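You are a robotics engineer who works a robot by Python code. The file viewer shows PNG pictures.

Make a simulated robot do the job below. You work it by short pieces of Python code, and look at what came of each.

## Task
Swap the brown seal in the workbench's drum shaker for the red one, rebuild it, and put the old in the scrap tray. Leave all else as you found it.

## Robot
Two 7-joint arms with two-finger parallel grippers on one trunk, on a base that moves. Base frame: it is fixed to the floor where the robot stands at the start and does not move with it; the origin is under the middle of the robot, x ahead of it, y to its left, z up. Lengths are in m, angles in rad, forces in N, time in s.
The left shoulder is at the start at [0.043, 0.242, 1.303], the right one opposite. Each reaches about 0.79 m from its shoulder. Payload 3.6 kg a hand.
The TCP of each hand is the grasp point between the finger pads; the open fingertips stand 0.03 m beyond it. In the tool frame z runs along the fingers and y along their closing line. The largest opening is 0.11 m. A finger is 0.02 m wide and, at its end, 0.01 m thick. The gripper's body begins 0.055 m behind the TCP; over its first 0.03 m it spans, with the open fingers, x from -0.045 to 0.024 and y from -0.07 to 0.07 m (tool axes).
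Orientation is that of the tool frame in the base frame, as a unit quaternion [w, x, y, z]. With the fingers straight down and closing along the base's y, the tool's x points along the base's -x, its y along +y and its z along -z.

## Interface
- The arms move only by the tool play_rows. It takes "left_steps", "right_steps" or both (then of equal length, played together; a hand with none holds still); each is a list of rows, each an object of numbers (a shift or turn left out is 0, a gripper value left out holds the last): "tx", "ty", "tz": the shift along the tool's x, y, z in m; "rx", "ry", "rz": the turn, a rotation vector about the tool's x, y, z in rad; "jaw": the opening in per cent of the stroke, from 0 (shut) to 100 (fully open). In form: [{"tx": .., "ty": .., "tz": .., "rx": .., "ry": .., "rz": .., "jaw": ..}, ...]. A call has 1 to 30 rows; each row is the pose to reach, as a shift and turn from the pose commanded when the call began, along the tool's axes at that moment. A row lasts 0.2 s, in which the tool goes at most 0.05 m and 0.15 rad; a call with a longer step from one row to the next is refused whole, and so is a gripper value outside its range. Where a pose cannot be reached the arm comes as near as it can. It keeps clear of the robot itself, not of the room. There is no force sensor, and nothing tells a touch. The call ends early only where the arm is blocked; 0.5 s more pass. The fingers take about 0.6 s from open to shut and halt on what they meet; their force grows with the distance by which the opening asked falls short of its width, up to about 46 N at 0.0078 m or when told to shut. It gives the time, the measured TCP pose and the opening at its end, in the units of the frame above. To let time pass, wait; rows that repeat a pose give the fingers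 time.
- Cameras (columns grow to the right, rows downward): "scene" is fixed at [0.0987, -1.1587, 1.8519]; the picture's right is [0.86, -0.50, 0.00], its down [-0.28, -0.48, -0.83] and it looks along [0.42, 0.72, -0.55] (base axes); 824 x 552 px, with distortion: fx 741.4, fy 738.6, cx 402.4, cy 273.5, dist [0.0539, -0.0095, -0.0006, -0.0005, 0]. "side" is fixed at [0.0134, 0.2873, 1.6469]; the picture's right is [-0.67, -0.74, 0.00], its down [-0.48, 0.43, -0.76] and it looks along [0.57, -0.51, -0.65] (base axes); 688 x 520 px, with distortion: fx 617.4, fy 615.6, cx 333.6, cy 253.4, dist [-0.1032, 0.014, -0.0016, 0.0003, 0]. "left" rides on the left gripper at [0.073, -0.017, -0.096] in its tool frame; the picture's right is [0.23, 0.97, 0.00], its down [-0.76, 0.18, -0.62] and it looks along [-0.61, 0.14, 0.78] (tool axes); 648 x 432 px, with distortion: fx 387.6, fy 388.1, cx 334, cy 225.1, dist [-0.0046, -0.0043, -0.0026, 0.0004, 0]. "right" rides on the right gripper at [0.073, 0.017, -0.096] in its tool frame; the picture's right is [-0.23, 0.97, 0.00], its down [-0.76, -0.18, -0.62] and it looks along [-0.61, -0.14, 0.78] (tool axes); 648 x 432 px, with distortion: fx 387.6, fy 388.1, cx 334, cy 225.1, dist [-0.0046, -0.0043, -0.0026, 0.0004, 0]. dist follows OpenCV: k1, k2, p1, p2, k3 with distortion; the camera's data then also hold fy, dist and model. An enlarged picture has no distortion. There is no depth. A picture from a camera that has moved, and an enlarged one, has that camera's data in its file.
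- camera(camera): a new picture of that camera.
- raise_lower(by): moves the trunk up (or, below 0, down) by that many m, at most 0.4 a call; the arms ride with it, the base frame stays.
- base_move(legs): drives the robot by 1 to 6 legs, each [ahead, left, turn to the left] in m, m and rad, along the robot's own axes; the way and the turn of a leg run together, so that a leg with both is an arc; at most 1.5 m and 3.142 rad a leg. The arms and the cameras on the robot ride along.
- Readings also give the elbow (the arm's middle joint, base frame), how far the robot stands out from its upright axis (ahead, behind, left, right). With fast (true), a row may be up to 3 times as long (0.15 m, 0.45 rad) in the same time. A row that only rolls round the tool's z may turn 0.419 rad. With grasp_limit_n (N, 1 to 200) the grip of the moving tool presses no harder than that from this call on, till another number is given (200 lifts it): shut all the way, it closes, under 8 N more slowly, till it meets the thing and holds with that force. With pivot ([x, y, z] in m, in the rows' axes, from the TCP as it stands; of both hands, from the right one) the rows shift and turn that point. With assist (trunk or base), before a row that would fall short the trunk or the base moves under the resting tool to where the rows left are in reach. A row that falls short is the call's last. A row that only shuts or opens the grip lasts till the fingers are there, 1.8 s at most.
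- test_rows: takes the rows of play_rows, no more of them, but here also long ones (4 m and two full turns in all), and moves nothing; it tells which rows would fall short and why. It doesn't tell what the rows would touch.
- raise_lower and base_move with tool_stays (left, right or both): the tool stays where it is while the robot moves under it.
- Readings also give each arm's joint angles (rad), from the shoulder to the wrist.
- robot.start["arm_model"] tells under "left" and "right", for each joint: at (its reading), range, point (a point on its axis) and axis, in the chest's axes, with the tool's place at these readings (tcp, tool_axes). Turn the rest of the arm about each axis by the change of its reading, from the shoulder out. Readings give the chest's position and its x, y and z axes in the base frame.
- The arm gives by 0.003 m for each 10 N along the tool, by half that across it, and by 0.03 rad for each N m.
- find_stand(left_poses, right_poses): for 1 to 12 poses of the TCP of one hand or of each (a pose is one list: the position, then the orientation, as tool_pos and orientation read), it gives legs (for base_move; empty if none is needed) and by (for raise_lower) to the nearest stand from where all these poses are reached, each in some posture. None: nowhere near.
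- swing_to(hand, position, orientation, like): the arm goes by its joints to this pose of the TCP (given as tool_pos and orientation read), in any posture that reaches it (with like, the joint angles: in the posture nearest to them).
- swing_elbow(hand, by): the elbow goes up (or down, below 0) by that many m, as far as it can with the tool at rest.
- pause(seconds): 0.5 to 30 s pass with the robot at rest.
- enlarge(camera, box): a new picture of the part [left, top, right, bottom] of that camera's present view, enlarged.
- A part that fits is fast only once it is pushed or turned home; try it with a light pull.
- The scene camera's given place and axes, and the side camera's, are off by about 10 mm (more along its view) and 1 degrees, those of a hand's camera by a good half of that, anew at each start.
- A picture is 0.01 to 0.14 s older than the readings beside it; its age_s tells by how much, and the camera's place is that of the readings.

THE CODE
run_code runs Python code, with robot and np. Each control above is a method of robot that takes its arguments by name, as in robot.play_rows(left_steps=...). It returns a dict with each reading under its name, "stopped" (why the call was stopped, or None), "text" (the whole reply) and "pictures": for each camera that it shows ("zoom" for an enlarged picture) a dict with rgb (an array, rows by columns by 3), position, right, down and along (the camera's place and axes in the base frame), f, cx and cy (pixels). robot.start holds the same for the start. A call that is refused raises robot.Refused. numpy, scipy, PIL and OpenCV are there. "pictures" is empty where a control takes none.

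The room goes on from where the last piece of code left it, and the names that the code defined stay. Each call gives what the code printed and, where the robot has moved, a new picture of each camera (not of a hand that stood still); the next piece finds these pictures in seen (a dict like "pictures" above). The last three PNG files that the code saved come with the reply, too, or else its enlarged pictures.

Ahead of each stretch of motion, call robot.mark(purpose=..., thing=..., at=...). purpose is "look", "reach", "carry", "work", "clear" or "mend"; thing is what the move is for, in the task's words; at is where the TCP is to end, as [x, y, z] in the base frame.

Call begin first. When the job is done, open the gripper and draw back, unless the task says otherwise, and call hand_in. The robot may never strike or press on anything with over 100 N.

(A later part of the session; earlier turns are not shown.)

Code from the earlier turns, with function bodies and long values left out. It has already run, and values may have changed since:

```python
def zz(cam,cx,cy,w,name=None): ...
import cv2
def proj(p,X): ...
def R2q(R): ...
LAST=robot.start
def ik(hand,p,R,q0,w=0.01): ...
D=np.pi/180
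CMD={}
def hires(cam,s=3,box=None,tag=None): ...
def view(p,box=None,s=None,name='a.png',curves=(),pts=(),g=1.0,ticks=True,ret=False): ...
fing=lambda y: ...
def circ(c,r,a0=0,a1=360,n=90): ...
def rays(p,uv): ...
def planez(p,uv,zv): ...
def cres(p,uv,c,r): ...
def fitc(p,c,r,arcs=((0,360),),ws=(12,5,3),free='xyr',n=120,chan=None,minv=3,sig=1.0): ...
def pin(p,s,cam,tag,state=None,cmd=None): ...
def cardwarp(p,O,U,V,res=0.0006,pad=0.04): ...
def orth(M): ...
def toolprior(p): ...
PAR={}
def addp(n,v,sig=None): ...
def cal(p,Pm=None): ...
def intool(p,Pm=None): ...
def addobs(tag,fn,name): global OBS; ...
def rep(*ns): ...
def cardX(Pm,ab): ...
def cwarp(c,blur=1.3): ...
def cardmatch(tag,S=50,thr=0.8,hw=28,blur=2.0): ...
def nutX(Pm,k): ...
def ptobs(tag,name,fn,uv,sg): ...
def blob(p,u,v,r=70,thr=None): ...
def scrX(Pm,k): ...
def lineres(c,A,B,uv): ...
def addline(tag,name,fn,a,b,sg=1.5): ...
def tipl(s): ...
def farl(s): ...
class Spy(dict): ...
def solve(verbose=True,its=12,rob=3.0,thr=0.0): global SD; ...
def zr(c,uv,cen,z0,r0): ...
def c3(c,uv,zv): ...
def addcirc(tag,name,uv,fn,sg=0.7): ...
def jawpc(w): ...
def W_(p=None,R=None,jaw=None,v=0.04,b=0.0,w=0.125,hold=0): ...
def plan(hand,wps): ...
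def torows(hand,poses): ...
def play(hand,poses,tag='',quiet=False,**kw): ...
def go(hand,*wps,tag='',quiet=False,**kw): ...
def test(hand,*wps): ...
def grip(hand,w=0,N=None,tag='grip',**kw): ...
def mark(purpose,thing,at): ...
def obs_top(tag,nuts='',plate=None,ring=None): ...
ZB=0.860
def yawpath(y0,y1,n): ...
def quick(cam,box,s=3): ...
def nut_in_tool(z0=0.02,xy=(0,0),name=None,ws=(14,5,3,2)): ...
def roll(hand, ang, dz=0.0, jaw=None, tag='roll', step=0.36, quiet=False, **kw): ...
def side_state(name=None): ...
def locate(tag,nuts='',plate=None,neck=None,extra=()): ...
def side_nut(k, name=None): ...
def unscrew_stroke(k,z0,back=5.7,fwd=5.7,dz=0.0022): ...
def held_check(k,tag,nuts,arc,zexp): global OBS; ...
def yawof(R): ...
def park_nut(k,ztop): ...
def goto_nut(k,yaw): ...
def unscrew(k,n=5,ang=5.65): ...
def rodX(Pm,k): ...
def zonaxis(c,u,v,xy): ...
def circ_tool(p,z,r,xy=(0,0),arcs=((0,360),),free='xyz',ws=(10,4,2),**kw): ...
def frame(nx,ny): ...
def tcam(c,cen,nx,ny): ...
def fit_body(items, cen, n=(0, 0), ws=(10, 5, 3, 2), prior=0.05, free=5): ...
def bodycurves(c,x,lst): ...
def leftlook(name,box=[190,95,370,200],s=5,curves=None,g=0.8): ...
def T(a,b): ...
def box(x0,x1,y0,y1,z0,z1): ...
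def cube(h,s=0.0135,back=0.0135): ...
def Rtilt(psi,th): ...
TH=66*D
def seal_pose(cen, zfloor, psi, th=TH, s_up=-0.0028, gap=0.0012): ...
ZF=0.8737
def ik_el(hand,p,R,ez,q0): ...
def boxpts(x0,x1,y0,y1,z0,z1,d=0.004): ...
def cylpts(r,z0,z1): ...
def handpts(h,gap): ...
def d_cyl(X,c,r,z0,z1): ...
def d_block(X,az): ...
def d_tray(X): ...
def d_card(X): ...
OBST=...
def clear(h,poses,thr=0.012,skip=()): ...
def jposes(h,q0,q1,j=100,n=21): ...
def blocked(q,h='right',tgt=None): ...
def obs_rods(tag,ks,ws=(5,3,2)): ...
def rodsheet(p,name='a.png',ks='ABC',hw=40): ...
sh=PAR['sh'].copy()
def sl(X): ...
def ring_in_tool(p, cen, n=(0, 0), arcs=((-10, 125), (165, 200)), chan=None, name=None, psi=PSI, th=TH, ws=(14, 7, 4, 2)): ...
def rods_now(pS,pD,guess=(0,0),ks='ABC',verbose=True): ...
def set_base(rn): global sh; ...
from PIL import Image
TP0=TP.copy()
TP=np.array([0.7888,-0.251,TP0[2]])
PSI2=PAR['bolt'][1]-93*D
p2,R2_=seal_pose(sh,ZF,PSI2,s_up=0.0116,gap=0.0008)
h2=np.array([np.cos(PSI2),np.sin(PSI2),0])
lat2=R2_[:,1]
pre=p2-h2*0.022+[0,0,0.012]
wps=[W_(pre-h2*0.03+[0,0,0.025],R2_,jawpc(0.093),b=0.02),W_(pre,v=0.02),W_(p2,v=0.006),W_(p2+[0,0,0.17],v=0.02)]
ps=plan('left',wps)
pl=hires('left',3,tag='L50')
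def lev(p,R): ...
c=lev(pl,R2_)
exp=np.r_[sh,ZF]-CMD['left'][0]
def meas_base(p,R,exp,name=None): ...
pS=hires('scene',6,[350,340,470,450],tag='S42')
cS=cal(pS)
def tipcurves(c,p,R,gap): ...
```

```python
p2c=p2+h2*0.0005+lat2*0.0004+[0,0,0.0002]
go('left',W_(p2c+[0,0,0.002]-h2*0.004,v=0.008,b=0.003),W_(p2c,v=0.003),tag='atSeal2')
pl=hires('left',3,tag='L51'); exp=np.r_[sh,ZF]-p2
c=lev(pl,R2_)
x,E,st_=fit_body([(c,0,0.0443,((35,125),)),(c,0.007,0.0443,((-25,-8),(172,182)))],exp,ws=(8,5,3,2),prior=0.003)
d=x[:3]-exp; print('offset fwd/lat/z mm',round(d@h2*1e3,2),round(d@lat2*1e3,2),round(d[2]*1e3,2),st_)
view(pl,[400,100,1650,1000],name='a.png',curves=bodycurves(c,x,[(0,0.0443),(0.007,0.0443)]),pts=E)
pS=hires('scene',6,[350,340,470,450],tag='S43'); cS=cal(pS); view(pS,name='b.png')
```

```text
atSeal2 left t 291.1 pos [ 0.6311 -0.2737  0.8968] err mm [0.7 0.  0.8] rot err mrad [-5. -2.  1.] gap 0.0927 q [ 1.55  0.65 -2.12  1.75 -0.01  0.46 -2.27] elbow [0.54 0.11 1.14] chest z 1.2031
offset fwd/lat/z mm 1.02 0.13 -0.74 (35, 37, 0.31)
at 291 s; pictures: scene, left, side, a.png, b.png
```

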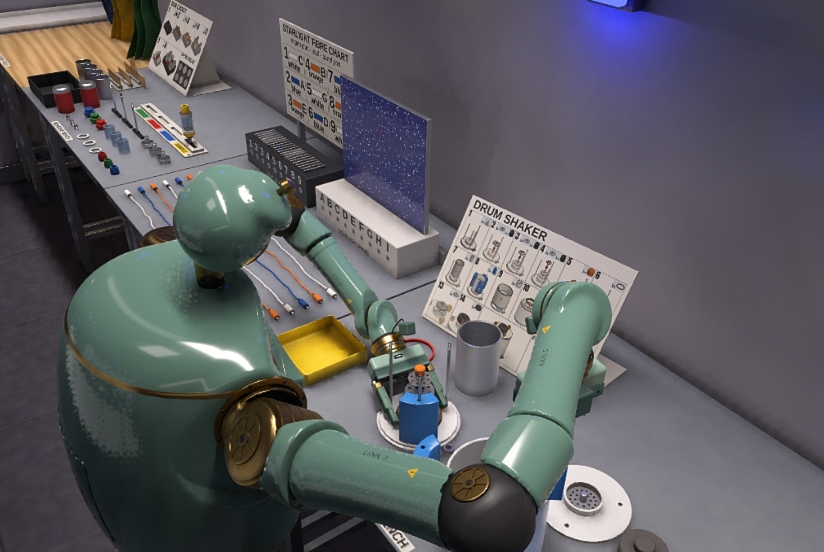

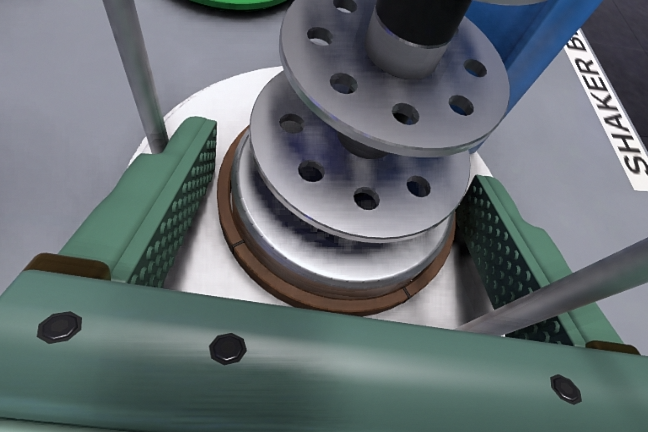

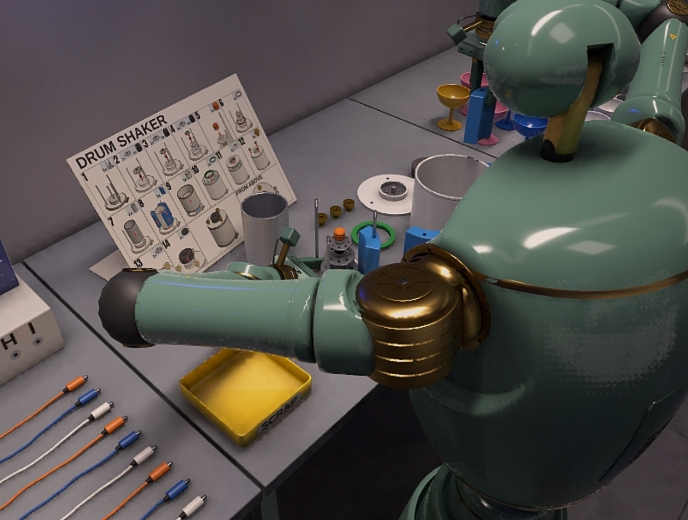

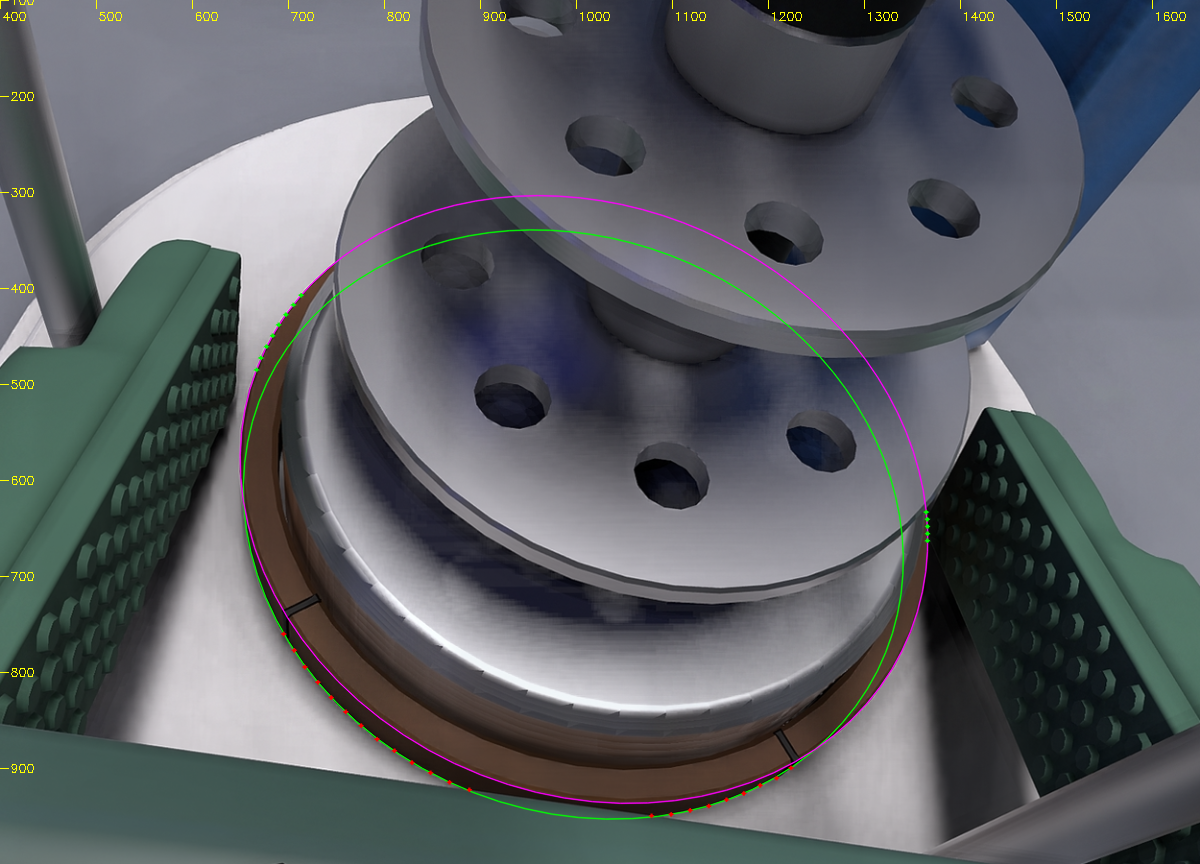

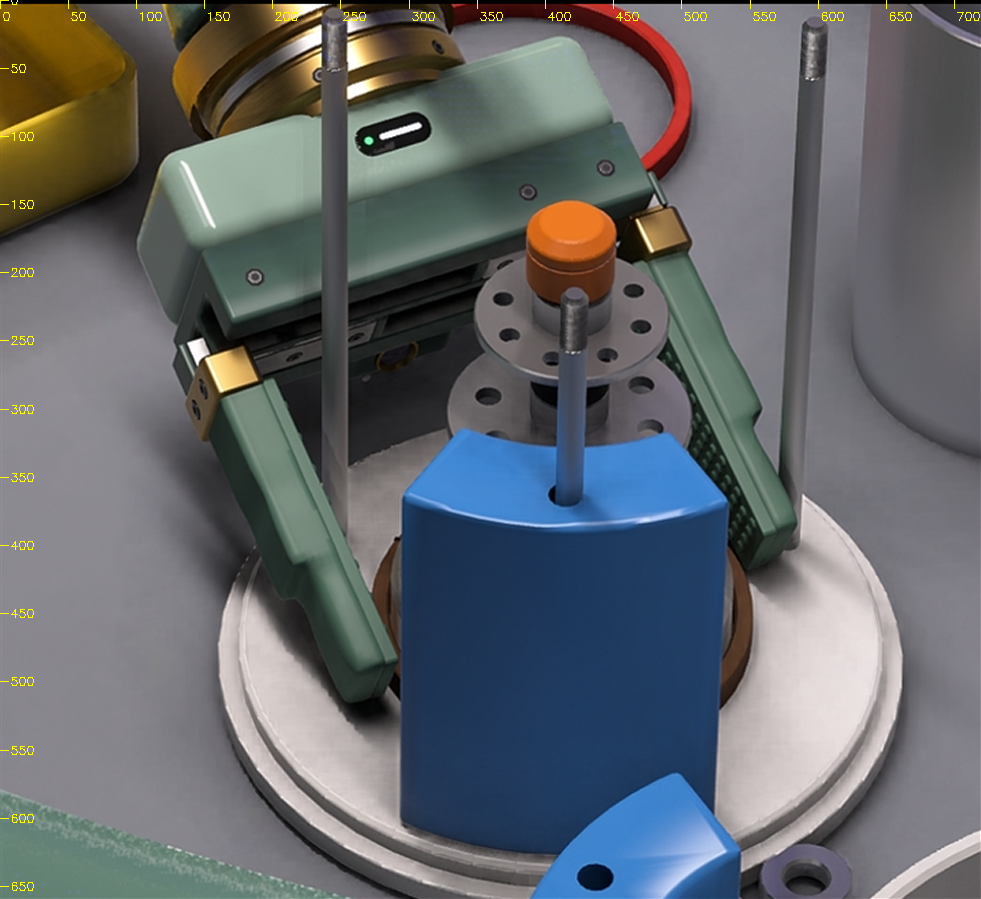

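```python
mark('work','brown seal',p2c+[0,0,0.022])
grip('left',0,N=15)
pl=hires('left',3,tag='L52'); view(pl,[400,100,1650,1000],name='a.png')
g_=LAST['left_finger_gap']; print(g_)
if g_>0.084:
    go('left',W_(p2c+[0,0,0.022],v=0.003),tag='sealUp1')
    pl=hires('left',3,tag='L53'); view(pl,[400,100,1650,1000],name='b.png')
    pS=hires('scene',6,[350,340,470,450],tag='S44'); view(pS,name='c.png')
```

```text
grip left t 291.9 pos [ 0.631  -0.2734  0.8967] err mm [0.6 0.3 0.7] rot err mrad [-4.  1.  2.] gap 0.0883 q [ 1.55  0.65 -2.13  1.75 -0.01  0.46 -2.27] elbow [0.54 0.11 1.14] chest z 1.2031
0.0883
sealUp1 left t 293.9 pos [ 0.6309 -0.2742  0.9184] err mm [ 0.5 -0.5  0.4] rot err mrad [-4.  1.  2.] gap 0.0883 q [ 1.61  0.66 -2.14  1.8  -0.01  0.44 -2.22] elbow [0.54 0.12 1.16] chest z 1.2031
at 294 s; pictures: scene, left, side, a.png, b.png, c.png
```

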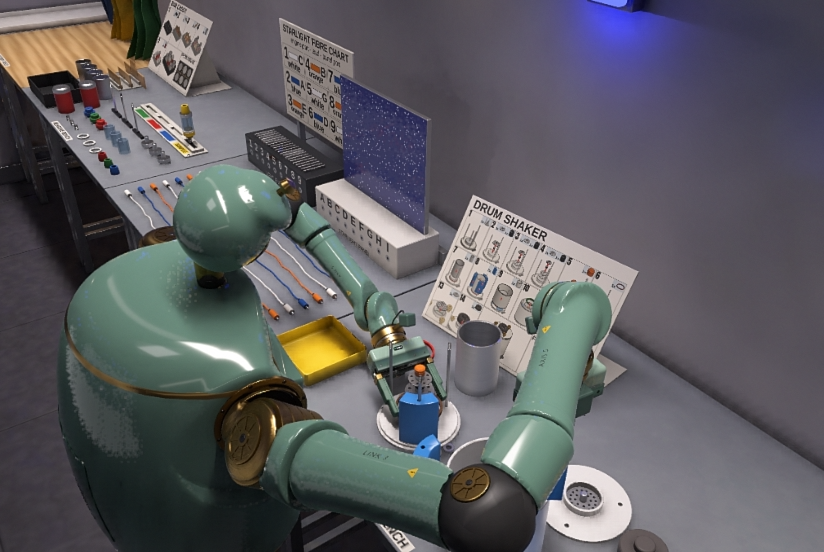

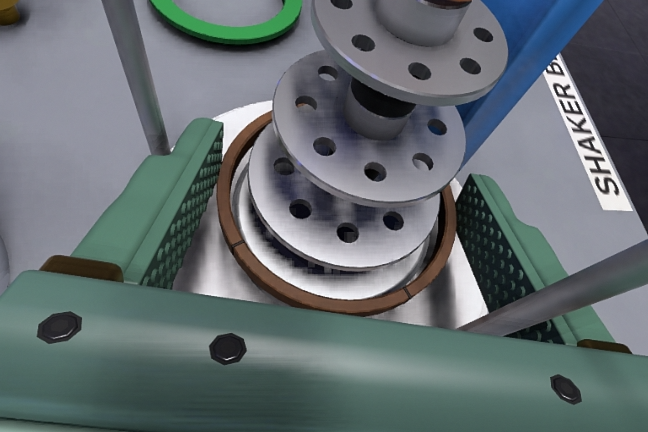

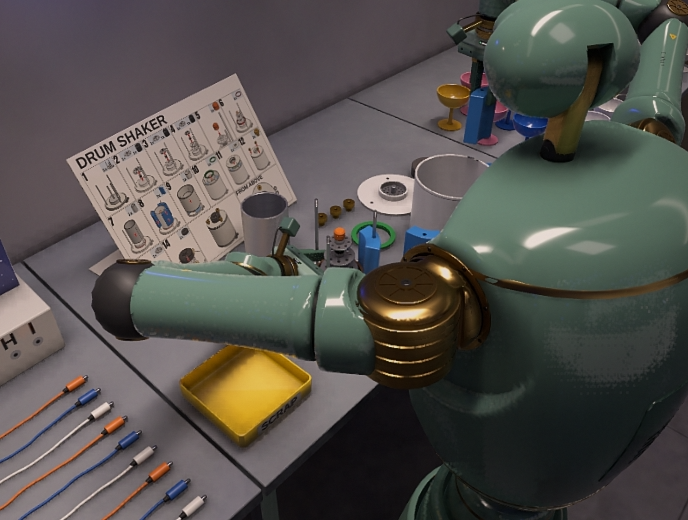

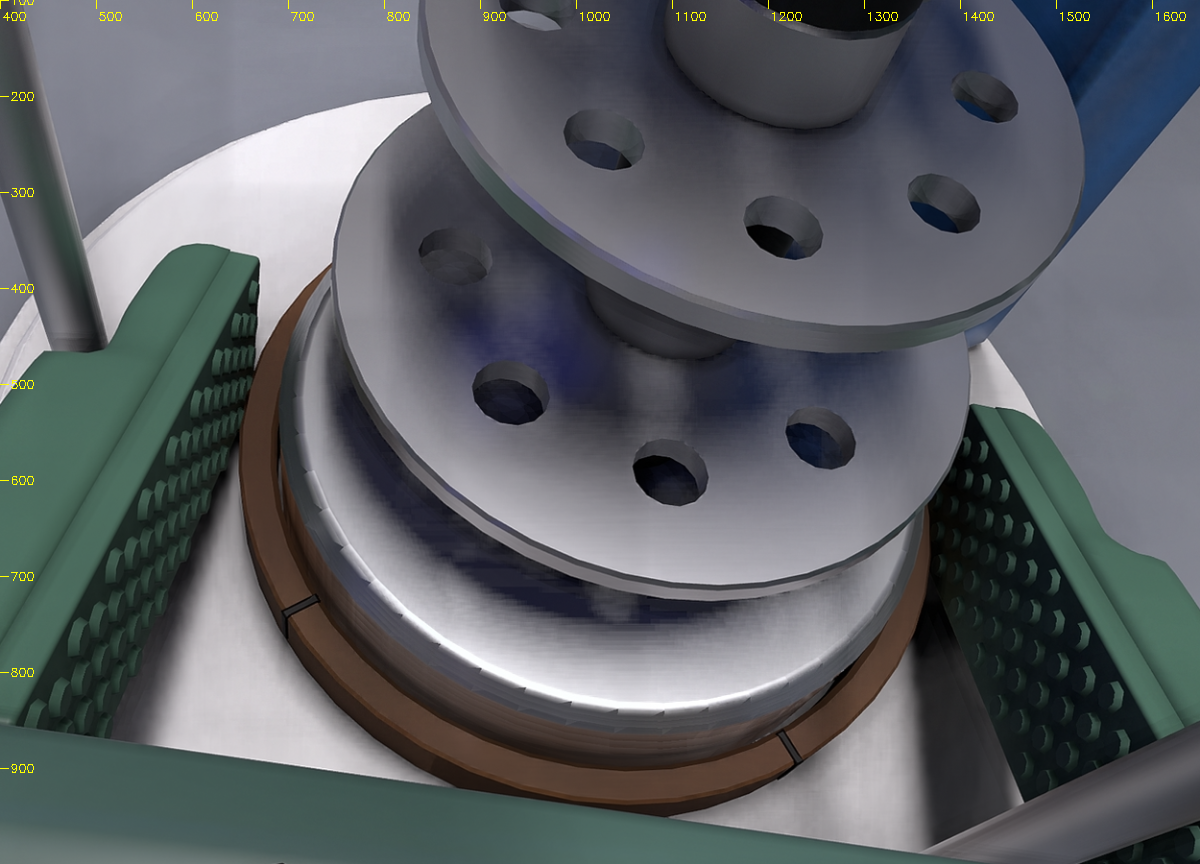

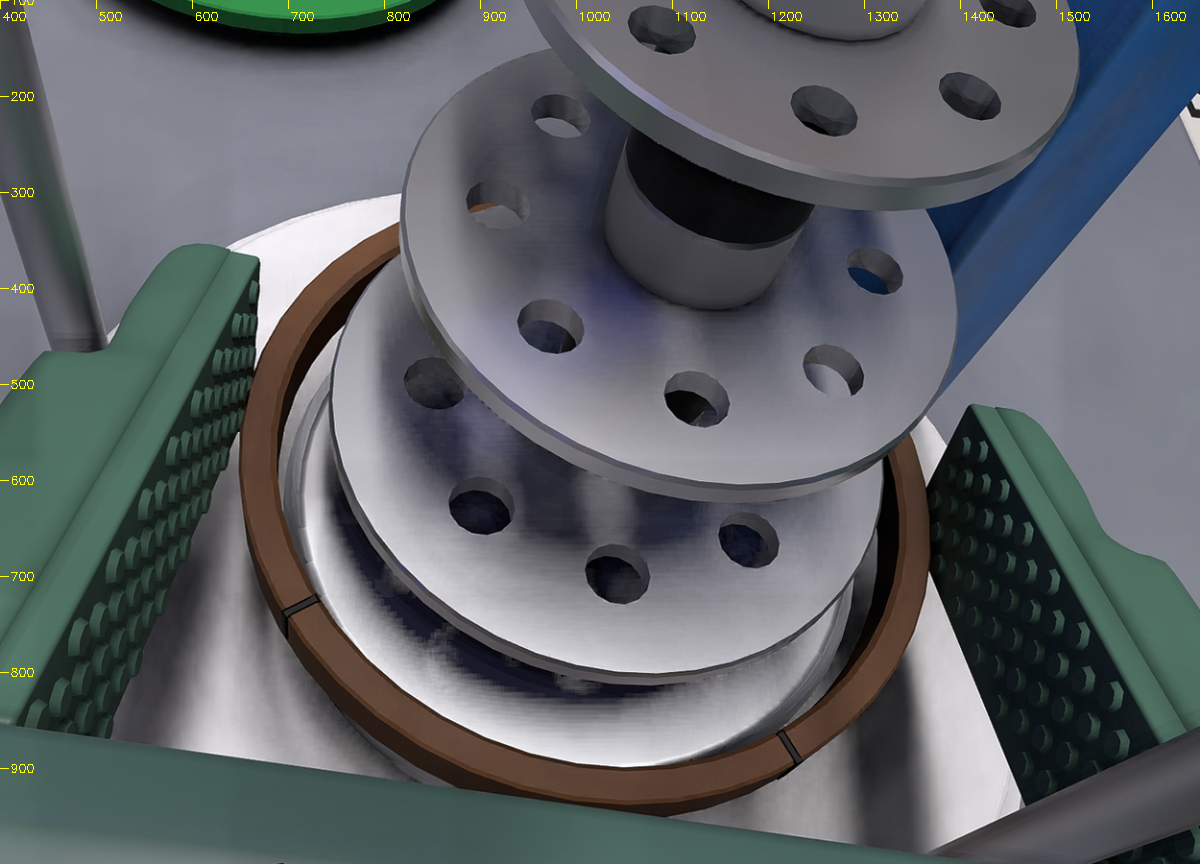

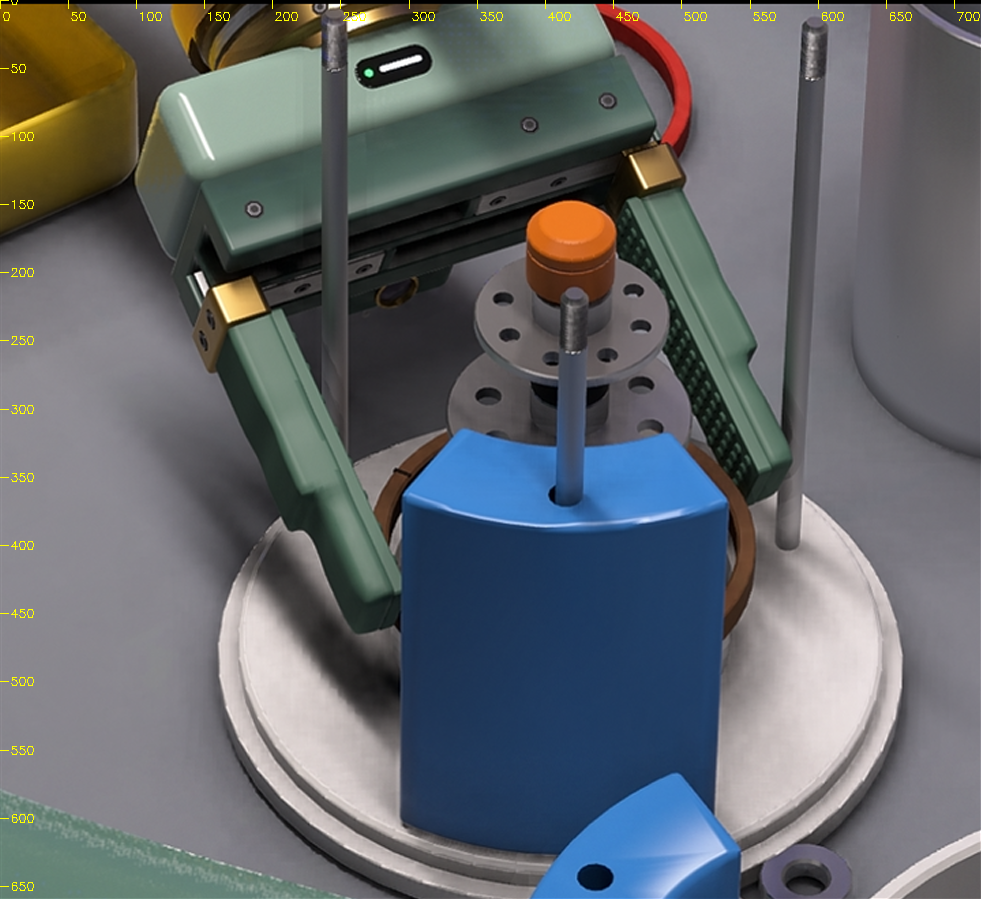

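```python
pF=hires('scene',2,tag='S45'); cF=cal(pF)
# top-down map of the bench
xs=np.arange(0.95,0.38,-0.0008); ys=np.arange(0.40,-0.55,-0.0008)
XX,YY=np.meshgrid(xs,ys,indexing='ij')
def topmap(c):
    uv=proj(c,np.c_[XX.ravel(),YY.ravel(),np.full(XX.size,ZB)]).reshape(*XX.shape,2).astype(np.float32)
    im=cv2.remap(c['rgb'],uv[...,0],uv[...,1],cv2.INTER_LINEAR)
    for x in np.arange(0.4,0.95,0.1):
        i=int((0.95-x)/0.0008); cv2.line(im,(0,i),(im.shape[1],i),(255,255,0),1); cv2.putText(im,'%.1f'%x,(2,i-2),0,0.5,(255,255,0),1)
    for y in np.arange(-0.5,0.4,0.1):
        j=int((0.40-y)/0.0008); cv2.line(im,(j,0),(j,im.shape[0]),(255,255,0),1); cv2.putText(im,'%.1f'%y,(j+2,14),0,0.5,(255,255,0),1)
    return im
Image.fromarray(topmap(cF)).save('a.png')
qL=np.array(LAST['left_joint angles'])
pr,Rr=seal_pose(PAR['ring'],ZB,-93*D,s_up=0.0116,gap=0.001)
HPT=np.vstack(list(handpts('left',0.098).values()))[::7]
Xr=HPT@Rr.T+pr
res=[]
for x in np.arange(0.50,0.82,0.02):
  for y in np.arange(-0.22,0.12,0.02):
    ringp=circ([x,y,ZB+0.004],0.0443,n=40)
    d0=min(f(ringp).min() for n,f in OBST.items() if n!='bench')
    d1=d_cyl(Xr,np.array([x,y]),0.0443,0.86,0.867).min()
    if min(d0,d1)<0.008: continue
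    for psi in range(-170,-20,10):
        p,R=seal_pose([x,y],ZB,psi*D,s_up=0.0116,gap=0.0015); Xw=HPT@R.T+p
        d2=min(f(Xw).min() for n,f in OBST.items() if n!='bench')
        if d2<0.008: continue
        q,e,m=ik('left',p,R,qL)
        if e<2e-3 and m>0.05: res.append((round(x,2),round(y,2),psi,round(d0*1e3),round(d1*1e3),round(d2*1e3),round(m,2),np.round(q,2)))
for r in res[:90]: print(r[:7],r[7])
print(len(res)); print(ik('left',pr,Rr,qL))
```

```text
p.float64(0.7), np.float64(0.1), -50, 49, 29, 26, np.float64(0.44)) [ 1.47  1.34 -2.13  1.44  0.11  0.84 -2.52]
(np.float64(0.7), np.float64(0.1), -40, 49, 29, 20, np.float64(0.38)) [ 1.41  1.41 -2.07  1.6   0.39  0.6  -2.62]
(np.float64(0.72), np.float64(0.06), -90, 61, 13, 43, np.float64(0.08)) [ 1.42  0.79 -2.26  0.59 -0.46  1.94 -2.92]
(np.float64(0.72), np.float64(0.06), -80, 61, 13, 40, np.float64(0.31)) [ 1.47  0.96 -2.2   0.91 -0.32  1.55 -2.7 ]
(np.float64(0.72), np.float64(0.06), -70, 61, 13, 35, np.float64(0.39)) [ 1.5   1.09 -2.18  1.14 -0.17  1.25 -2.57]
(np.float64(0.72), np.float64(0.06), -60, 61, 13, 26, np.float64(0.43)) [ 1.49  1.19 -2.14  1.33 -0.02  0.97 -2.49]
(np.float64(0.72), np.float64(0.06), -50, 61, 13, 16, np.float64(0.49)) [ 1.44  1.28 -2.07  1.5   0.17  0.7  -2.49]
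(np.float64(0.72), np.float64(0.08), -80, 63, 25, 45, np.float64(0.26)) [ 1.43  0.94 -2.17  0.79 -0.36  1.67 -2.74]
(np.float64(0.72), np.float64(0.08), -70, 63, 25, 41, np.float64(0.38)) [ 1.48  1.08 -2.18  1.05 -0.19  1.34 -2.61]
(np.float64(0.72), np.float64(0.08), -60, 63, 25, 36, np.float64(0.42)) [ 1.49  1.19 -2.15  1.26 -0.05  1.05 -2.51]
(np.float64(0.72), np.float64(0.08), -50, 63, 25, 28, np.float64(0.47)) [ 1.46  1.28 -2.09  1.44  0.14  0.78 -2.49]
(np.float64(0.72), np.float64(0.08), -40, 63, 25, 18, np.float64(0.4)) [ 1.37  1.35 -1.99  1.6   0.42  0.53 -2.6 ]
(np.float64(0.72), np.float64(0.1), -80, 68, 27, 52, np.float64(0.17)) [ 1.4   0.9  -2.22  0.65 -0.37  1.81 -2.83]
(np.float64(0.72), np.float64(0.1), -70, 68, 27, 50, np.float64(0.36)) [ 1.46  1.06 -2.18  0.95 -0.22  1.44 -2.65]
(np.float64(0.72), np.float64(0.1), -60, 68, 27, 46, np.float64(0.41)) [ 1.48  1.18 -2.15  1.18 -0.07  1.14 -2.54]
(np.float64(0.72), np.float64(0.1), -50, 68, 27, 41, np.float64(0.45)) [ 1.46  1.28 -2.11  1.37  0.1   0.86 -2.5 ]
(np.float64(0.72), np.float64(0.1), -40, 68, 27, 33, np.float64(0.43)) [ 1.4   1.36 -2.03  1.54  0.36  0.6  -2.57]
(np.float64(0.72), np.float64(0.1), -30, 68, 27, 21, np.float64(0.09)) [ 1.29  1.4  -1.92  1.68  0.86  0.4  -2.91]
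(np.float64(0.74), np.float64(0.06), -80, 51, 13, 59, np.float64(0.28)) [ 1.44  0.87 -2.21  0.75 -0.31  1.65 -2.72]
(np.float64(0.74), np.float64(0.06), -70, 51, 13, 53, np.float64(0.4)) [ 1.48  1.02 -2.17  1.03 -0.17  1.3  -2.57]
(np.float64(0.74), np.float64(0.06), -60, 51, 13, 44, np.float64(0.44)) [ 1.48  1.13 -2.13  1.25 -0.02  1.   -2.48]
(np.float64(0.74), np.float64(0.06), -50, 51, 13, 31, np.float64(0.5)) [ 1.44  1.22 -2.06  1.43  0.16  0.72 -2.46]
(np.float64(0.74), np.float64(0.06), -40, 51, 13, 23, np.float64(0.44)) [ 1.32  1.29 -1.91  1.59  0.44  0.46 -2.57]
(np.float64(0.74), np.float64(0.08), -80, 66, 26, 64, np.float64(0.21)) [ 1.4   0.84 -2.21  0.6  -0.34  1.79 -2.79]
(np.float64(0.74), np.float64(0.08), -70, 66, 26, 60, np.float64(0.39)) [ 1.46  1.01 -2.17  0.93 -0.19  1.4  -2.61]
(np.float64(0.74), np.float64(0.08), -60, 66, 26, 54, np.float64(0.43)) [ 1.48  1.13 -2.14  1.17 -0.04  1.09 -2.5 ]
(np.float64(0.74), np.float64(0.08), -50, 66, 26, 44, np.float64(0.48)) [ 1.45  1.23 -2.08  1.36  0.13  0.8  -2.46]
(np.float64(0.74), np.float64(0.08), -40, 66, 26, 31, np.float64(0.46)) [ 1.36  1.3  -1.97  1.53  0.38  0.54 -2.54]
(np.float64(0.74), np.float64(0.08), -30, 66, 26, 23, np.float64(0.07)) [ 1.17  1.35 -1.76  1.67  0.91  0.32 -2.93]
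(np.float64(0.74), np.float64(0.1), -80, 83, 27, 72, np.float64(0.1)) [ 1.31  0.74 -2.26  0.32 -0.37  2.04 -2.9 ]
(np.float64(0.74), np.float64(0.1), -70, 83, 27, 67, np.float64(0.35)) [ 1.43  0.98 -2.17  0.82 -0.22  1.52 -2.65]
(np.float64(0.74), np.float64(0.1), -60, 83, 27, 64, np.float64(0.42)) [ 1.46  1.12 -2.14  1.08 -0.07  1.18 -2.53]
(np.float64(0.74), np.float64(0.1), -50, 83, 27, 56, np.float64(0.47)) [ 1.45  1.22 -2.1   1.29  0.1   0.89 -2.47]
(np.float64(0.74), np.float64(0.1), -40, 83, 27, 46, np.float64(0.49)) [ 1.39  1.3  -2.01  1.47  0.33  0.61 -2.52]
(np.float64(0.74), np.float64(0.1), -30, 83, 27, 34, np.float64(0.2)) [ 1.24  1.36 -1.84  1.62  0.77  0.38 -2.8 ]
(np.float64(0.76), np.float64(0.06), -80, 38, 15, 62, np.float64(0.24)) [ 1.39  0.76 -2.21  0.53 -0.32  1.79 -2.76]
(np.float64(0.76), np.float64(0.06), -70, 38, 15, 72, np.float64(0.41)) [ 1.46  0.94 -2.16  0.9  -0.17  1.37 -2.57]
(np.float64(0.76), np.float64(0.06), -60, 38, 15, 61, np.float64(0.44)) [ 1.47  1.07 -2.12  1.15 -0.02  1.05 -2.47]
(np.float64(0.76), np.float64(0.06), -50, 38, 15, 49, np.float64(0.51)) [ 1.44  1.17 -2.05  1.35  0.15  0.75 -2.43]
(np.float64(0.76), np.float64(0.06), -40, 38, 15, 37, np.float64(0.5)) [ 1.33  1.24 -1.9   1.51  0.39  0.47 -2.5 ]
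(np.float64(0.76), np.float64(0.06), -30, 38, 15, 21, np.float64(0.43)) [ 0.81  1.28 -1.27  1.65  0.55  0.16 -2.57]
(np.float64(0.76), np.float64(0.08), -70, 56, 27, 79, np.float64(0.39)) [ 1.43  0.92 -2.16  0.79 -0.2   1.48 -2.61]
(np.float64(0.76), np.float64(0.08), -60, 56, 27, 71, np.float64(0.44)) [ 1.46  1.06 -2.13  1.07 -0.05  1.14 -2.49]
(np.float64(0.76), np.float64(0.08), -50, 56, 27, 59, np.float64(0.49)) [ 1.45  1.17 -2.07  1.28  0.12  0.83 -2.44]
(np.float64(0.76), np.float64(0.08), -40, 56, 27, 48, np.float64(0.52)) [ 1.37  1.25 -1.96  1.45  0.34  0.55 -2.48]
(np.float64(0.76), np.float64(0.08), -30, 56, 27, 33, np.float64(0.27)) [ 1.1   1.3  -1.63  1.6   0.74  0.29 -2.74]
(np.float64(0.76), np.float64(0.1), -70, 73, 27, 86, np.float64(0.34)) [ 1.39  0.89 -2.17  0.64 -0.22  1.62 -2.66]
(np.float64(0.76), np.float64(0.1), -60, 73, 27, 81, np.float64(0.43)) [ 1.44  1.05 -2.13  0.97 -0.07  1.23 -2.52]
(np.float64(0.76), np.float64(0.1), -50, 73, 27, 72, np.float64(0.46)) [ 1.46  1.16 -2.1   1.2   0.1   0.92 -2.46]
(np.float64(0.76), np.float64(0.1), -40, 73, 27, 59, np.float64(0.53)) [ 1.39  1.25 -2.    1.39  0.3   0.63 -2.47]
(np.float64(0.76), np.float64(0.1), -30, 73, 27, 50, np.float64(0.33)) [ 1.21  1.31 -1.78  1.55  0.67  0.37 -2.68]
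(np.float64(0.78), np.float64(0.04), -80, 12, 10, 38, np.float64(0.26)) [ 1.36  0.66 -2.22  0.4  -0.3   1.84 -2.74]
(np.float64(0.78), np.float64(0.04), -70, 12, 10, 48, np.float64(0.42)) [ 1.45  0.88 -2.15  0.85 -0.15  1.35 -2.53]
(np.float64(0.78), np.float64(0.04), -60, 12, 10, 58, np.float64(0.46)) [ 1.47  1.01 -2.1   1.11 -0.01  1.01 -2.43]
(np.float64(0.78), np.float64(0.04), -50, 12, 10, 58, np.float64(0.54)) [ 1.44  1.1  -2.03  1.32  0.16  0.71 -2.4 ]
(np.float64(0.78), np.float64(0.04), -40, 12, 10, 43, np.float64(0.56)) [ 1.3   1.18 -1.84  1.49  0.37  0.42 -2.44]
(np.float64(0.78), np.float64(0.04), -30, 12, 10, 30, np.float64(0.71)) [ 0.81  1.2  -1.22  1.63  0.29  0.09 -2.29]
(np.float64(0.78), np.float64(0.06), -70, 29, 20, 68, np.float64(0.41)) [ 1.42  0.86 -2.15  0.74 -0.18  1.46 -2.58]
(np.float64(0.78), np.float64(0.06), -60, 29, 20, 73, np.float64(0.46)) [ 1.46  1.   -2.11  1.04 -0.03  1.1  -2.45]
(np.float64(0.78), np.float64(0.06), -50, 29, 20, 65, np.float64(0.5)) [ 1.45  1.1  -2.06  1.25  0.14  0.79 -2.41]
(np.float64(0.78), np.float64(0.06), -40, 29, 20, 51, np.float64(0.56)) [ 1.35  1.19 -1.9   1.43  0.34  0.5  -2.44]
(np.float64(0.78), np.float64(0.06), -30, 29, 20, 40, np.float64(0.52)) [ 0.94  1.23 -1.39  1.58  0.49  0.18 -2.48]
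(np.float64(0.78), np.float64(0.08), -70, 48, 27, 87, np.float64(0.38)) [ 1.39  0.82 -2.16  0.59 -0.2   1.6  -2.63]
(np.float64(0.78), np.float64(0.08), -60, 48, 27, 84, np.float64(0.45)) [ 1.44  0.99 -2.12  0.94 -0.05  1.2  -2.48]
(np.float64(0.78), np.float64(0.08), -50, 48, 27, 75, np.float64(0.5)) [ 1.44  1.1  -2.06  1.18  0.11  0.87 -2.41]
(np.float64(0.78), np.float64(0.08), -40, 48, 27, 64, np.float64(0.57)) [ 1.38  1.19 -1.95  1.37  0.31  0.57 -2.43]
(np.float64(0.78), np.float64(0.08), -30, 48, 27, 47, np.float64(0.43)) [ 1.11  1.25 -1.61  1.53  0.59  0.28 -2.58]
(np.float64(0.78), np.float64(0.1), -70, 67, 27, 105, np.float64(0.27)) [ 1.3   0.72 -2.2   0.3  -0.22  1.84 -2.71]
107
(array([ 1.5457,  0.7424, -2.2032,  1.1555, -0.2596,  1.252 , -2.5355]), np.float64(4.27710454428256e-06), np.float64(0.3624799898879538))
at 294 s; pictures: a.png
```

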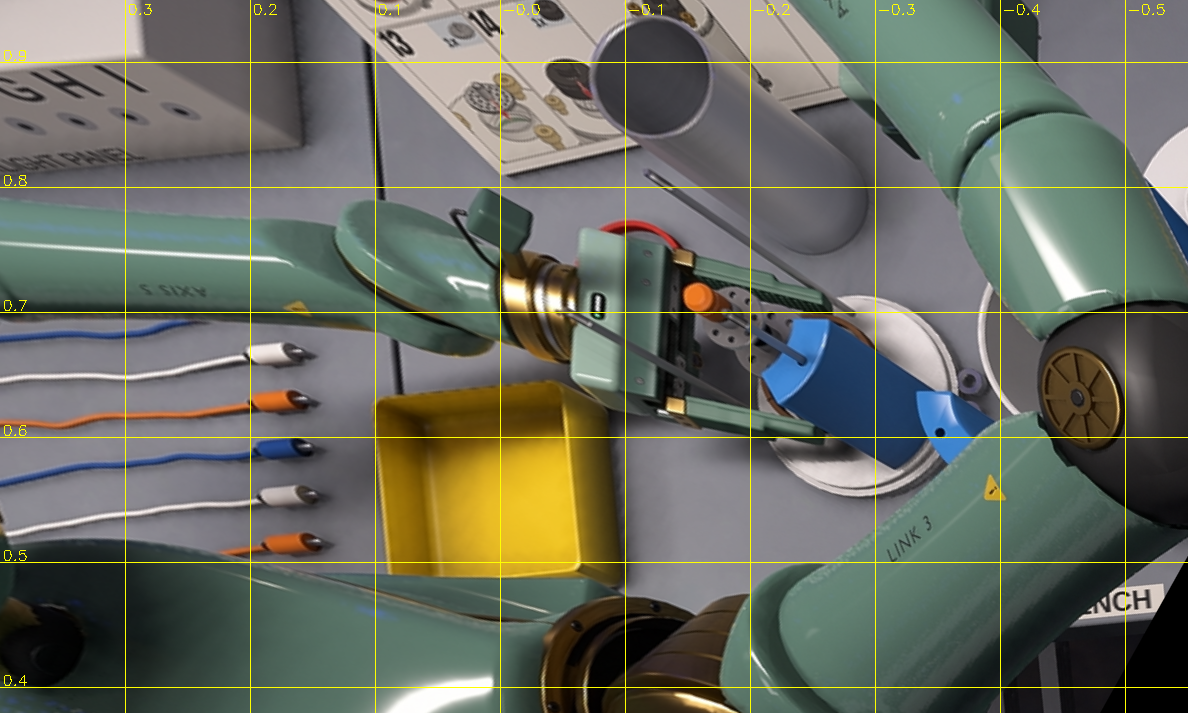

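```python
for r in res:
    if r[1]<0.05: print([float(a) for a in r[:7]],r[7])
print('--- near spots')
for (x,y) in [(0.52,-0.19),(0.53,-0.21),(0.51,-0.24),(0.50,-0.28),(0.55,-0.17),(0.60,-0.155),(0.51,-0.26)]:
    ringp=circ([x,y,ZB+0.004],0.0443,n=40); d0=min((f(ringp).min(),n) for n,f in OBST.items() if n!='bench')
    for psi in range(-170,-20,10):
        p,R=seal_pose([x,y],ZB,psi*D,s_up=0.0116,gap=0.0015); Xw=HPT@R.T+p
        d2=min((f(Xw).min(),n) for n,f in OBST.items() if n!='bench')
        if d2[0]<0.003: continue
        q,e,m=ik('left',p,R,qL)
        print(x,y,psi,round(d0[0]*1e3),d0[1],round(d2[0]*1e3),d2[1],round(e,4),round(m,2),np.round(q,2))
```

```text
[0.78, 0.04, -80.0, 12.0, 10.0, 38.0, 0.26] [ 1.36  0.66 -2.22  0.4  -0.3   1.84 -2.74]
[0.78, 0.04, -70.0, 12.0, 10.0, 48.0, 0.42] [ 1.45  0.88 -2.15  0.85 -0.15  1.35 -2.53]
[0.78, 0.04, -60.0, 12.0, 10.0, 58.0, 0.46] [ 1.47  1.01 -2.1   1.11 -0.01  1.01 -2.43]
[0.78, 0.04, -50.0, 12.0, 10.0, 58.0, 0.54] [ 1.44  1.1  -2.03  1.32  0.16  0.71 -2.4 ]
[0.78, 0.04, -40.0, 12.0, 10.0, 43.0, 0.56] [ 1.3   1.18 -1.84  1.49  0.37  0.42 -2.44]
[0.78, 0.04, -30.0, 12.0, 10.0, 30.0, 0.71] [ 0.81  1.2  -1.22  1.63  0.29  0.09 -2.29]
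--- near spots
0.52 -0.19 -160 26 base 3 base 0.0001 0.2 [ 1.57  0.44 -2.2   1.43 -0.99  1.72 -2.8 ]
0.53 -0.21 -30 5 base 9 tray 0.0 0.07 [ 0.57  0.92 -1.67  2.44 -0.42 -1.31 -1.35]
0.51 -0.24 -60 7 base 17 tray 0.0 0.13 [ 0.83  1.05 -1.78  2.39 -0.49 -0.57 -1.66]
0.51 -0.24 -50 7 base 18 tray 0.0 0.09 [ 0.76  0.99 -1.8   2.43 -0.48 -0.88 -1.52]
0.51 -0.24 -40 7 base 28 tray 0.0 0.07 [ 0.62  0.9  -1.73  2.44 -0.44 -1.15 -1.46]
0.51 -0.24 -30 7 base 39 tray 0.0 0.08 [ 0.42  0.8  -1.6   2.43 -0.42 -1.37 -1.45]
0.5 -0.28 -50 6 base 10 base 0.0 0.1 [ 0.68  0.83 -1.75  2.41 -0.37 -1.01 -1.62]
0.5 -0.28 -40 6 base 19 base 0.0 0.1 [ 0.51  0.75 -1.65  2.41 -0.37 -1.24 -1.57]
0.5 -0.28 -30 6 base 28 base 0.0 0.13 [ 0.31  0.64 -1.52  2.38 -0.42 -1.4  -1.57]
0.55 -0.17 -170 22 base 3 tray 0.0095 0.0 [ 1.38  0.42 -1.84  1.23 -1.57  2.21 -3.  ]
0.51 -0.26 -60 0 base 4 base 0.0 0.13 [ 0.84  0.97 -1.78  2.38 -0.41 -0.64 -1.7 ]
0.51 -0.26 -50 0 base 13 base 0.0 0.1 [ 0.73  0.91 -1.77  2.41 -0.41 -0.94 -1.57]
0.51 -0.26 -40 0 base 22 base 0.0 0.09 [ 0.58  0.82 -1.69  2.42 -0.39 -1.19 -1.52]
0.51 -0.26 -30 0 base 32 base 0.0 0.11 [ 0.38  0.72 -1.55  2.41 -0.4  -1.39 -1.51]
at 294 s; pictures: none, as the robot has not moved
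```

```python
HPF=np.vstack(list(handpts('left',0.098).values()))[::2]
out=[]
for psr in (-75,-80,-85,-90,-95):
    pr,Rr=seal_pose(PAR['ring'],ZB,psr*D,s_up=0.0116,gap=0.001); Xr=HPF@Rr.T+pr
    dr=min((f(Xr).min(),n) for n,f in OBST.items() if n not in('bench','red'))
    print(psr,round(dr[0]*1e3),dr[1],'bench',{k:round(((X@Rr.T+pr)[:,2].min()-ZB)*1e3,1) for k,X in handpts('left',0.098).items()})
    for x in (0.73,0.745,0.76,0.775):
        for y in (0.02,0.03,0.04):
            ringp=circ([x,y,ZB+0.004],0.0443,n=40); d0=min(f(ringp).min() for n,f in OBST.items() if n!='bench')
            d1=d_cyl(Xr,np.array([x,y]),0.0443,0.86,0.867).min()
            out.append((round(min(d0,d1,dr[0])*1e3,1),psr,x,y,round(d0*1e3),round(d1*1e3)))
for o in sorted(out,reverse=True)[:14]: print([float(a) for a in o])
```

```text
-75 15 tray bench {'tip': np.float64(1.0), 'finger': np.float64(8.9), 'body': np.float64(22.8), 'conn': np.float64(5.6), 'cam': np.float64(116.4), 'flange': np.float64(23.6), 'wrist': np.float64(29.2)}
-80 22 tray bench {'tip': np.float64(1.0), 'finger': np.float64(8.9), 'body': np.float64(22.8), 'conn': np.float64(5.6), 'cam': np.float64(116.4), 'flange': np.float64(23.6), 'wrist': np.float64(29.2)}
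-85 28 tray bench {'tip': np.float64(1.0), 'finger': np.float64(8.9), 'body': np.float64(22.8), 'conn': np.float64(5.6), 'cam': np.float64(116.4), 'flange': np.float64(23.6), 'wrist': np.float64(29.2)}
-90 31 tray bench {'tip': np.float64(1.0), 'finger': np.float64(8.9), 'body': np.float64(22.8), 'conn': np.float64(5.6), 'cam': np.float64(116.4), 'flange': np.float64(23.6), 'wrist': np.float64(29.2)}
-95 29 card bench {'tip': np.float64(1.0), 'finger': np.float64(8.9), 'body': np.float64(22.8), 'conn': np.float64(5.6), 'cam': np.float64(116.4), 'flange': np.float64(23.6), 'wrist': np.float64(29.2)}
[15.2, -75.0, 0.76, 0.04, 23.0, 16.0]
[14.0, -75.0, 0.775, 0.04, 14.0, 22.0]
[14.0, -80.0, 0.775, 0.04, 14.0, 19.0]
[12.4, -85.0, 0.775, 0.04, 14.0, 12.0]
[11.2, -75.0, 0.76, 0.03, 17.0, 11.0]
[10.2, -80.0, 0.76, 0.04, 23.0, 10.0]
[9.1, -90.0, 0.775, 0.04, 14.0, 9.0]
[8.2, -75.0, 0.745, 0.04, 34.0, 8.0]
[7.4, -95.0, 0.775, 0.04, 14.0, 7.0]
[7.2, -75.0, 0.775, 0.03, 7.0, 18.0]
[7.2, -80.0, 0.775, 0.03, 7.0, 15.0]
[7.2, -85.0, 0.775, 0.03, 7.0, 8.0]
[7.1, -85.0, 0.76, 0.04, 23.0, 7.0]
[6.8, -75.0, 0.76, 0.02, 12.0, 7.0]
at 294 s; pictures: none, as the robot has not moved
```

```python
pFd=hires('side',2,tag='D45'); cFd=cal(pFd)
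Image.fromarray(topmap(cFd)).save('a.png')
zz('side',95,410,130,'b.png')
```

```text
at 294 s; pictures: a.png, b.png
```

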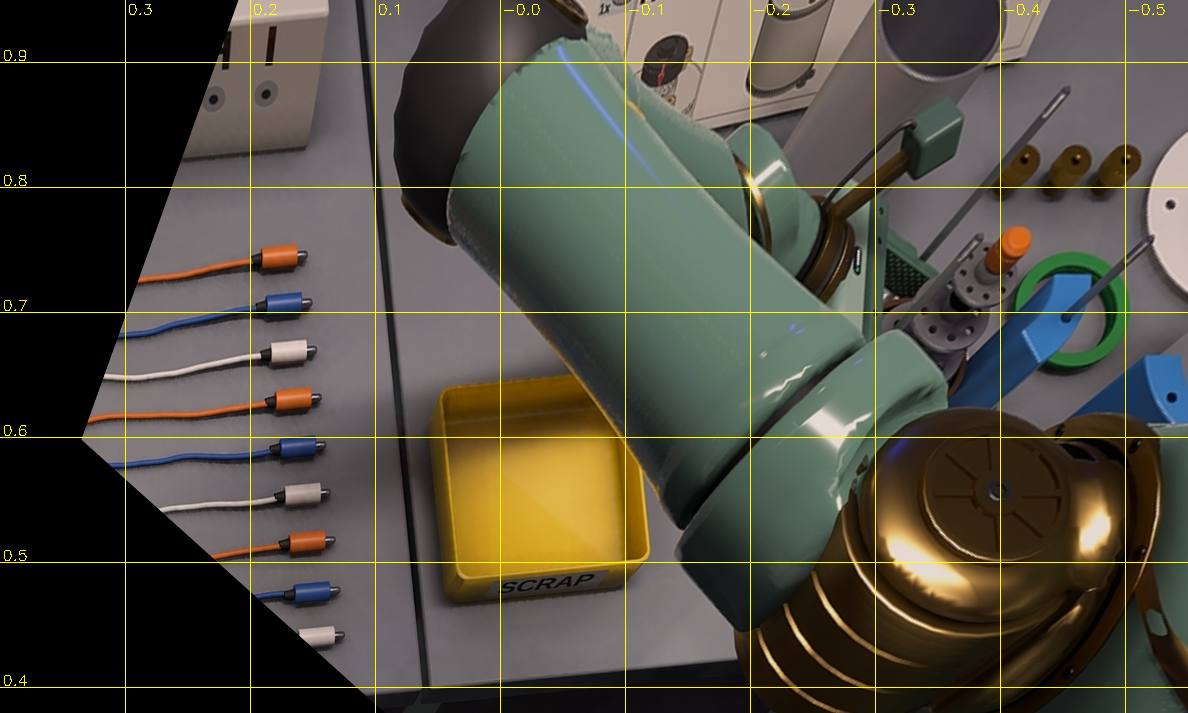

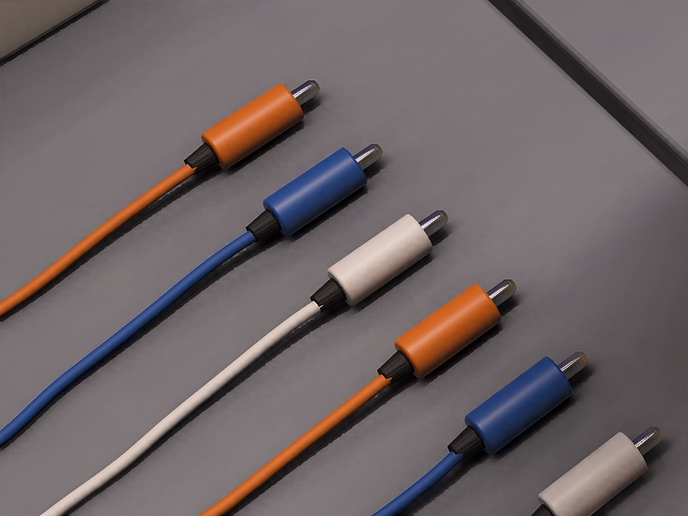

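```python
def d_box(X,lo,hi):
    d=np.maximum(np.maximum(np.array(lo)-X,X-np.array(hi)),0); return np.linalg.norm(d,axis=1)
OBST['plugs']=lambda X:d_box(X,[0.42,0.148,0.86],[0.757,0.6,0.877])
OBST['panel']=lambda X:d_box(X,[0.815,0.155,0.86],[1.0,0.6,0.97])
BRN=np.array([0.758,0.034]); PSB=-60*D
# ring centre (bottom) in the tool frame, as held
ringT=R2_.T@(np.r_[sh,ZF]-p2+h2*0.001+[0,0,-0.0007])
Rb=Rtilt(PSB,TH); pb=np.r_[BRN,ZB+0.0006]-Rb@ringT
away=np.array([np.cos(75*D),np.sin(75*D),0])*0.0012
top=p2c+away+[0,0,0.178]
wps=[W_(p2c+away+[0,0,0.03],v=0.01,b=0.004),W_(top,v=0.022,b=0.012),W_(pb+[-0.02,-0.02,0.12],Rb,v=0.04,b=0.06),W_(pb+[0,0,0.02],v=0.03,b=0.01),W_(pb+[0,0,0.004],v=0.008)]
ps=plan('left',wps); ps=[(p,R,jawpc(0.0883)) for p,R,j in ps]; print(len(ps))
clear('left',ps,0.02)
for i,(p,R,j) in enumerate(ps):
    rp=circ(p+R@ringT,0.0443,n=60); d=min((f(rp).min(),n) for n,f in OBST.items() if n not in('stack',))
    if d[0]<0.02: print(i,round(d[0]*1e3,1),d[1],end='; ')
test('left',*wps)
```

```text
22
{('tip', 'stack'): (np.float64(9.9), 0), ('tip', 'blockC'): (np.float64(15.0), 0), ('tip', 'rodB'): (np.float64(4.8), 6), ('finger', 'stack'): (np.float64(11.0), 0), ('finger', 'rodA'): (np.float64(7.6), 1), ('finger', 'rodB'): (np.float64(4.1), 0), ('body', 'rodA'): (np.float64(5.8), 0), ('tip', 'rodA'): (np.float64(13.1), 9), ('tip', 'bench'): (np.float64(6.1), 21), ('conn', 'plugs'): (np.float64(5.0), 21), ('finger', 'bench'): (np.float64(14.0), 21), ('conn', 'bench'): (np.float64(10.7), 21), ('flange', 'plugs'): (np.float64(12.7), 21), ('body', 'plugs'): (np.float64(17.4), 21), ('wrist', 'plugs'): (np.float64(17.3), 21)}
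0 0.9 blockC; 1 1.3 blockC; 2 1.3 blockC; 3 1.3 blockC; 4 10.2 blockC; 5 14.2 rodC; 6 14.2 rodC; 8 12.1 rodA; 9 14.4 rodA; 19 16.4 bench; 20 8.5 bench; 21 4.6 bench; every row is in reach
at 294 s; pictures: scene, side
```

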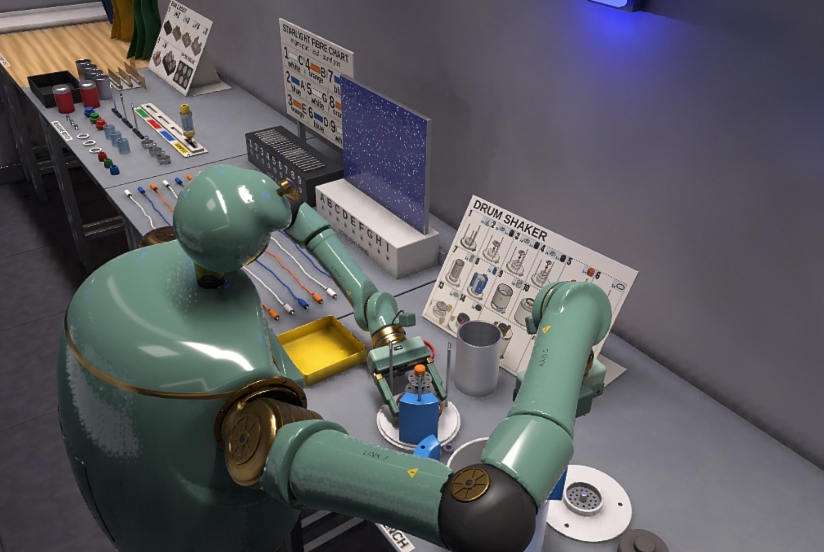

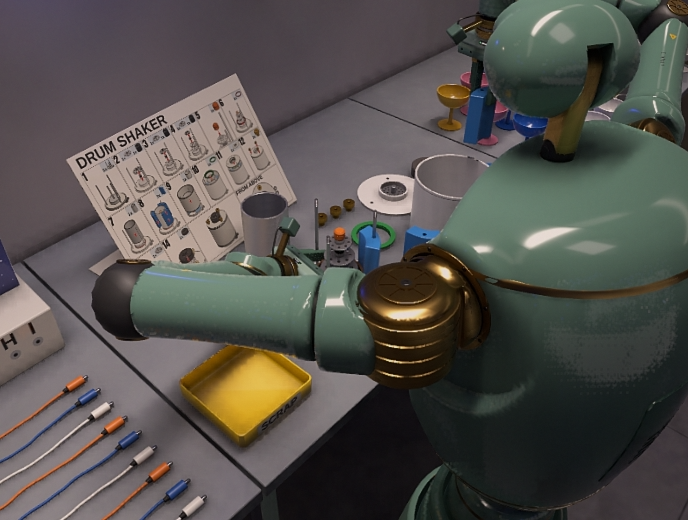

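```python
mark('carry','brown seal',top)
go('left',W_(p2c+away+[0,0,0.03],v=0.008,b=0.004),W_(top,v=0.018),tag='sealUp2')
pl=hires('left',3,tag='L54')
x,st_=ring_in_tool(pl,R2_@ringT+[0,0,0.007],arcs=((-180,60),(110,180)),name='a.png',psi=PSI2); print(x,st_,R2_@ringT+[0,0,0.007])
```

```text
sealUp2 left t 296.6 pos [ 0.6313 -0.2718  1.0746] err mm [0.5 0.7 0.6] rot err mrad [-4.  1.  2.] gap 0.0883 q [ 2.09  0.72 -2.23  2.02  0.03  0.47 -1.93] elbow [0.52 0.13 1.28] chest z 1.205
[-0.0014 -0.0205 -0.0152  0.0002 -0.0003] (194, 202, 0.6) [-0.0013 -0.0208 -0.0158]
at 297 s; pictures: scene, left, side, a.png
```

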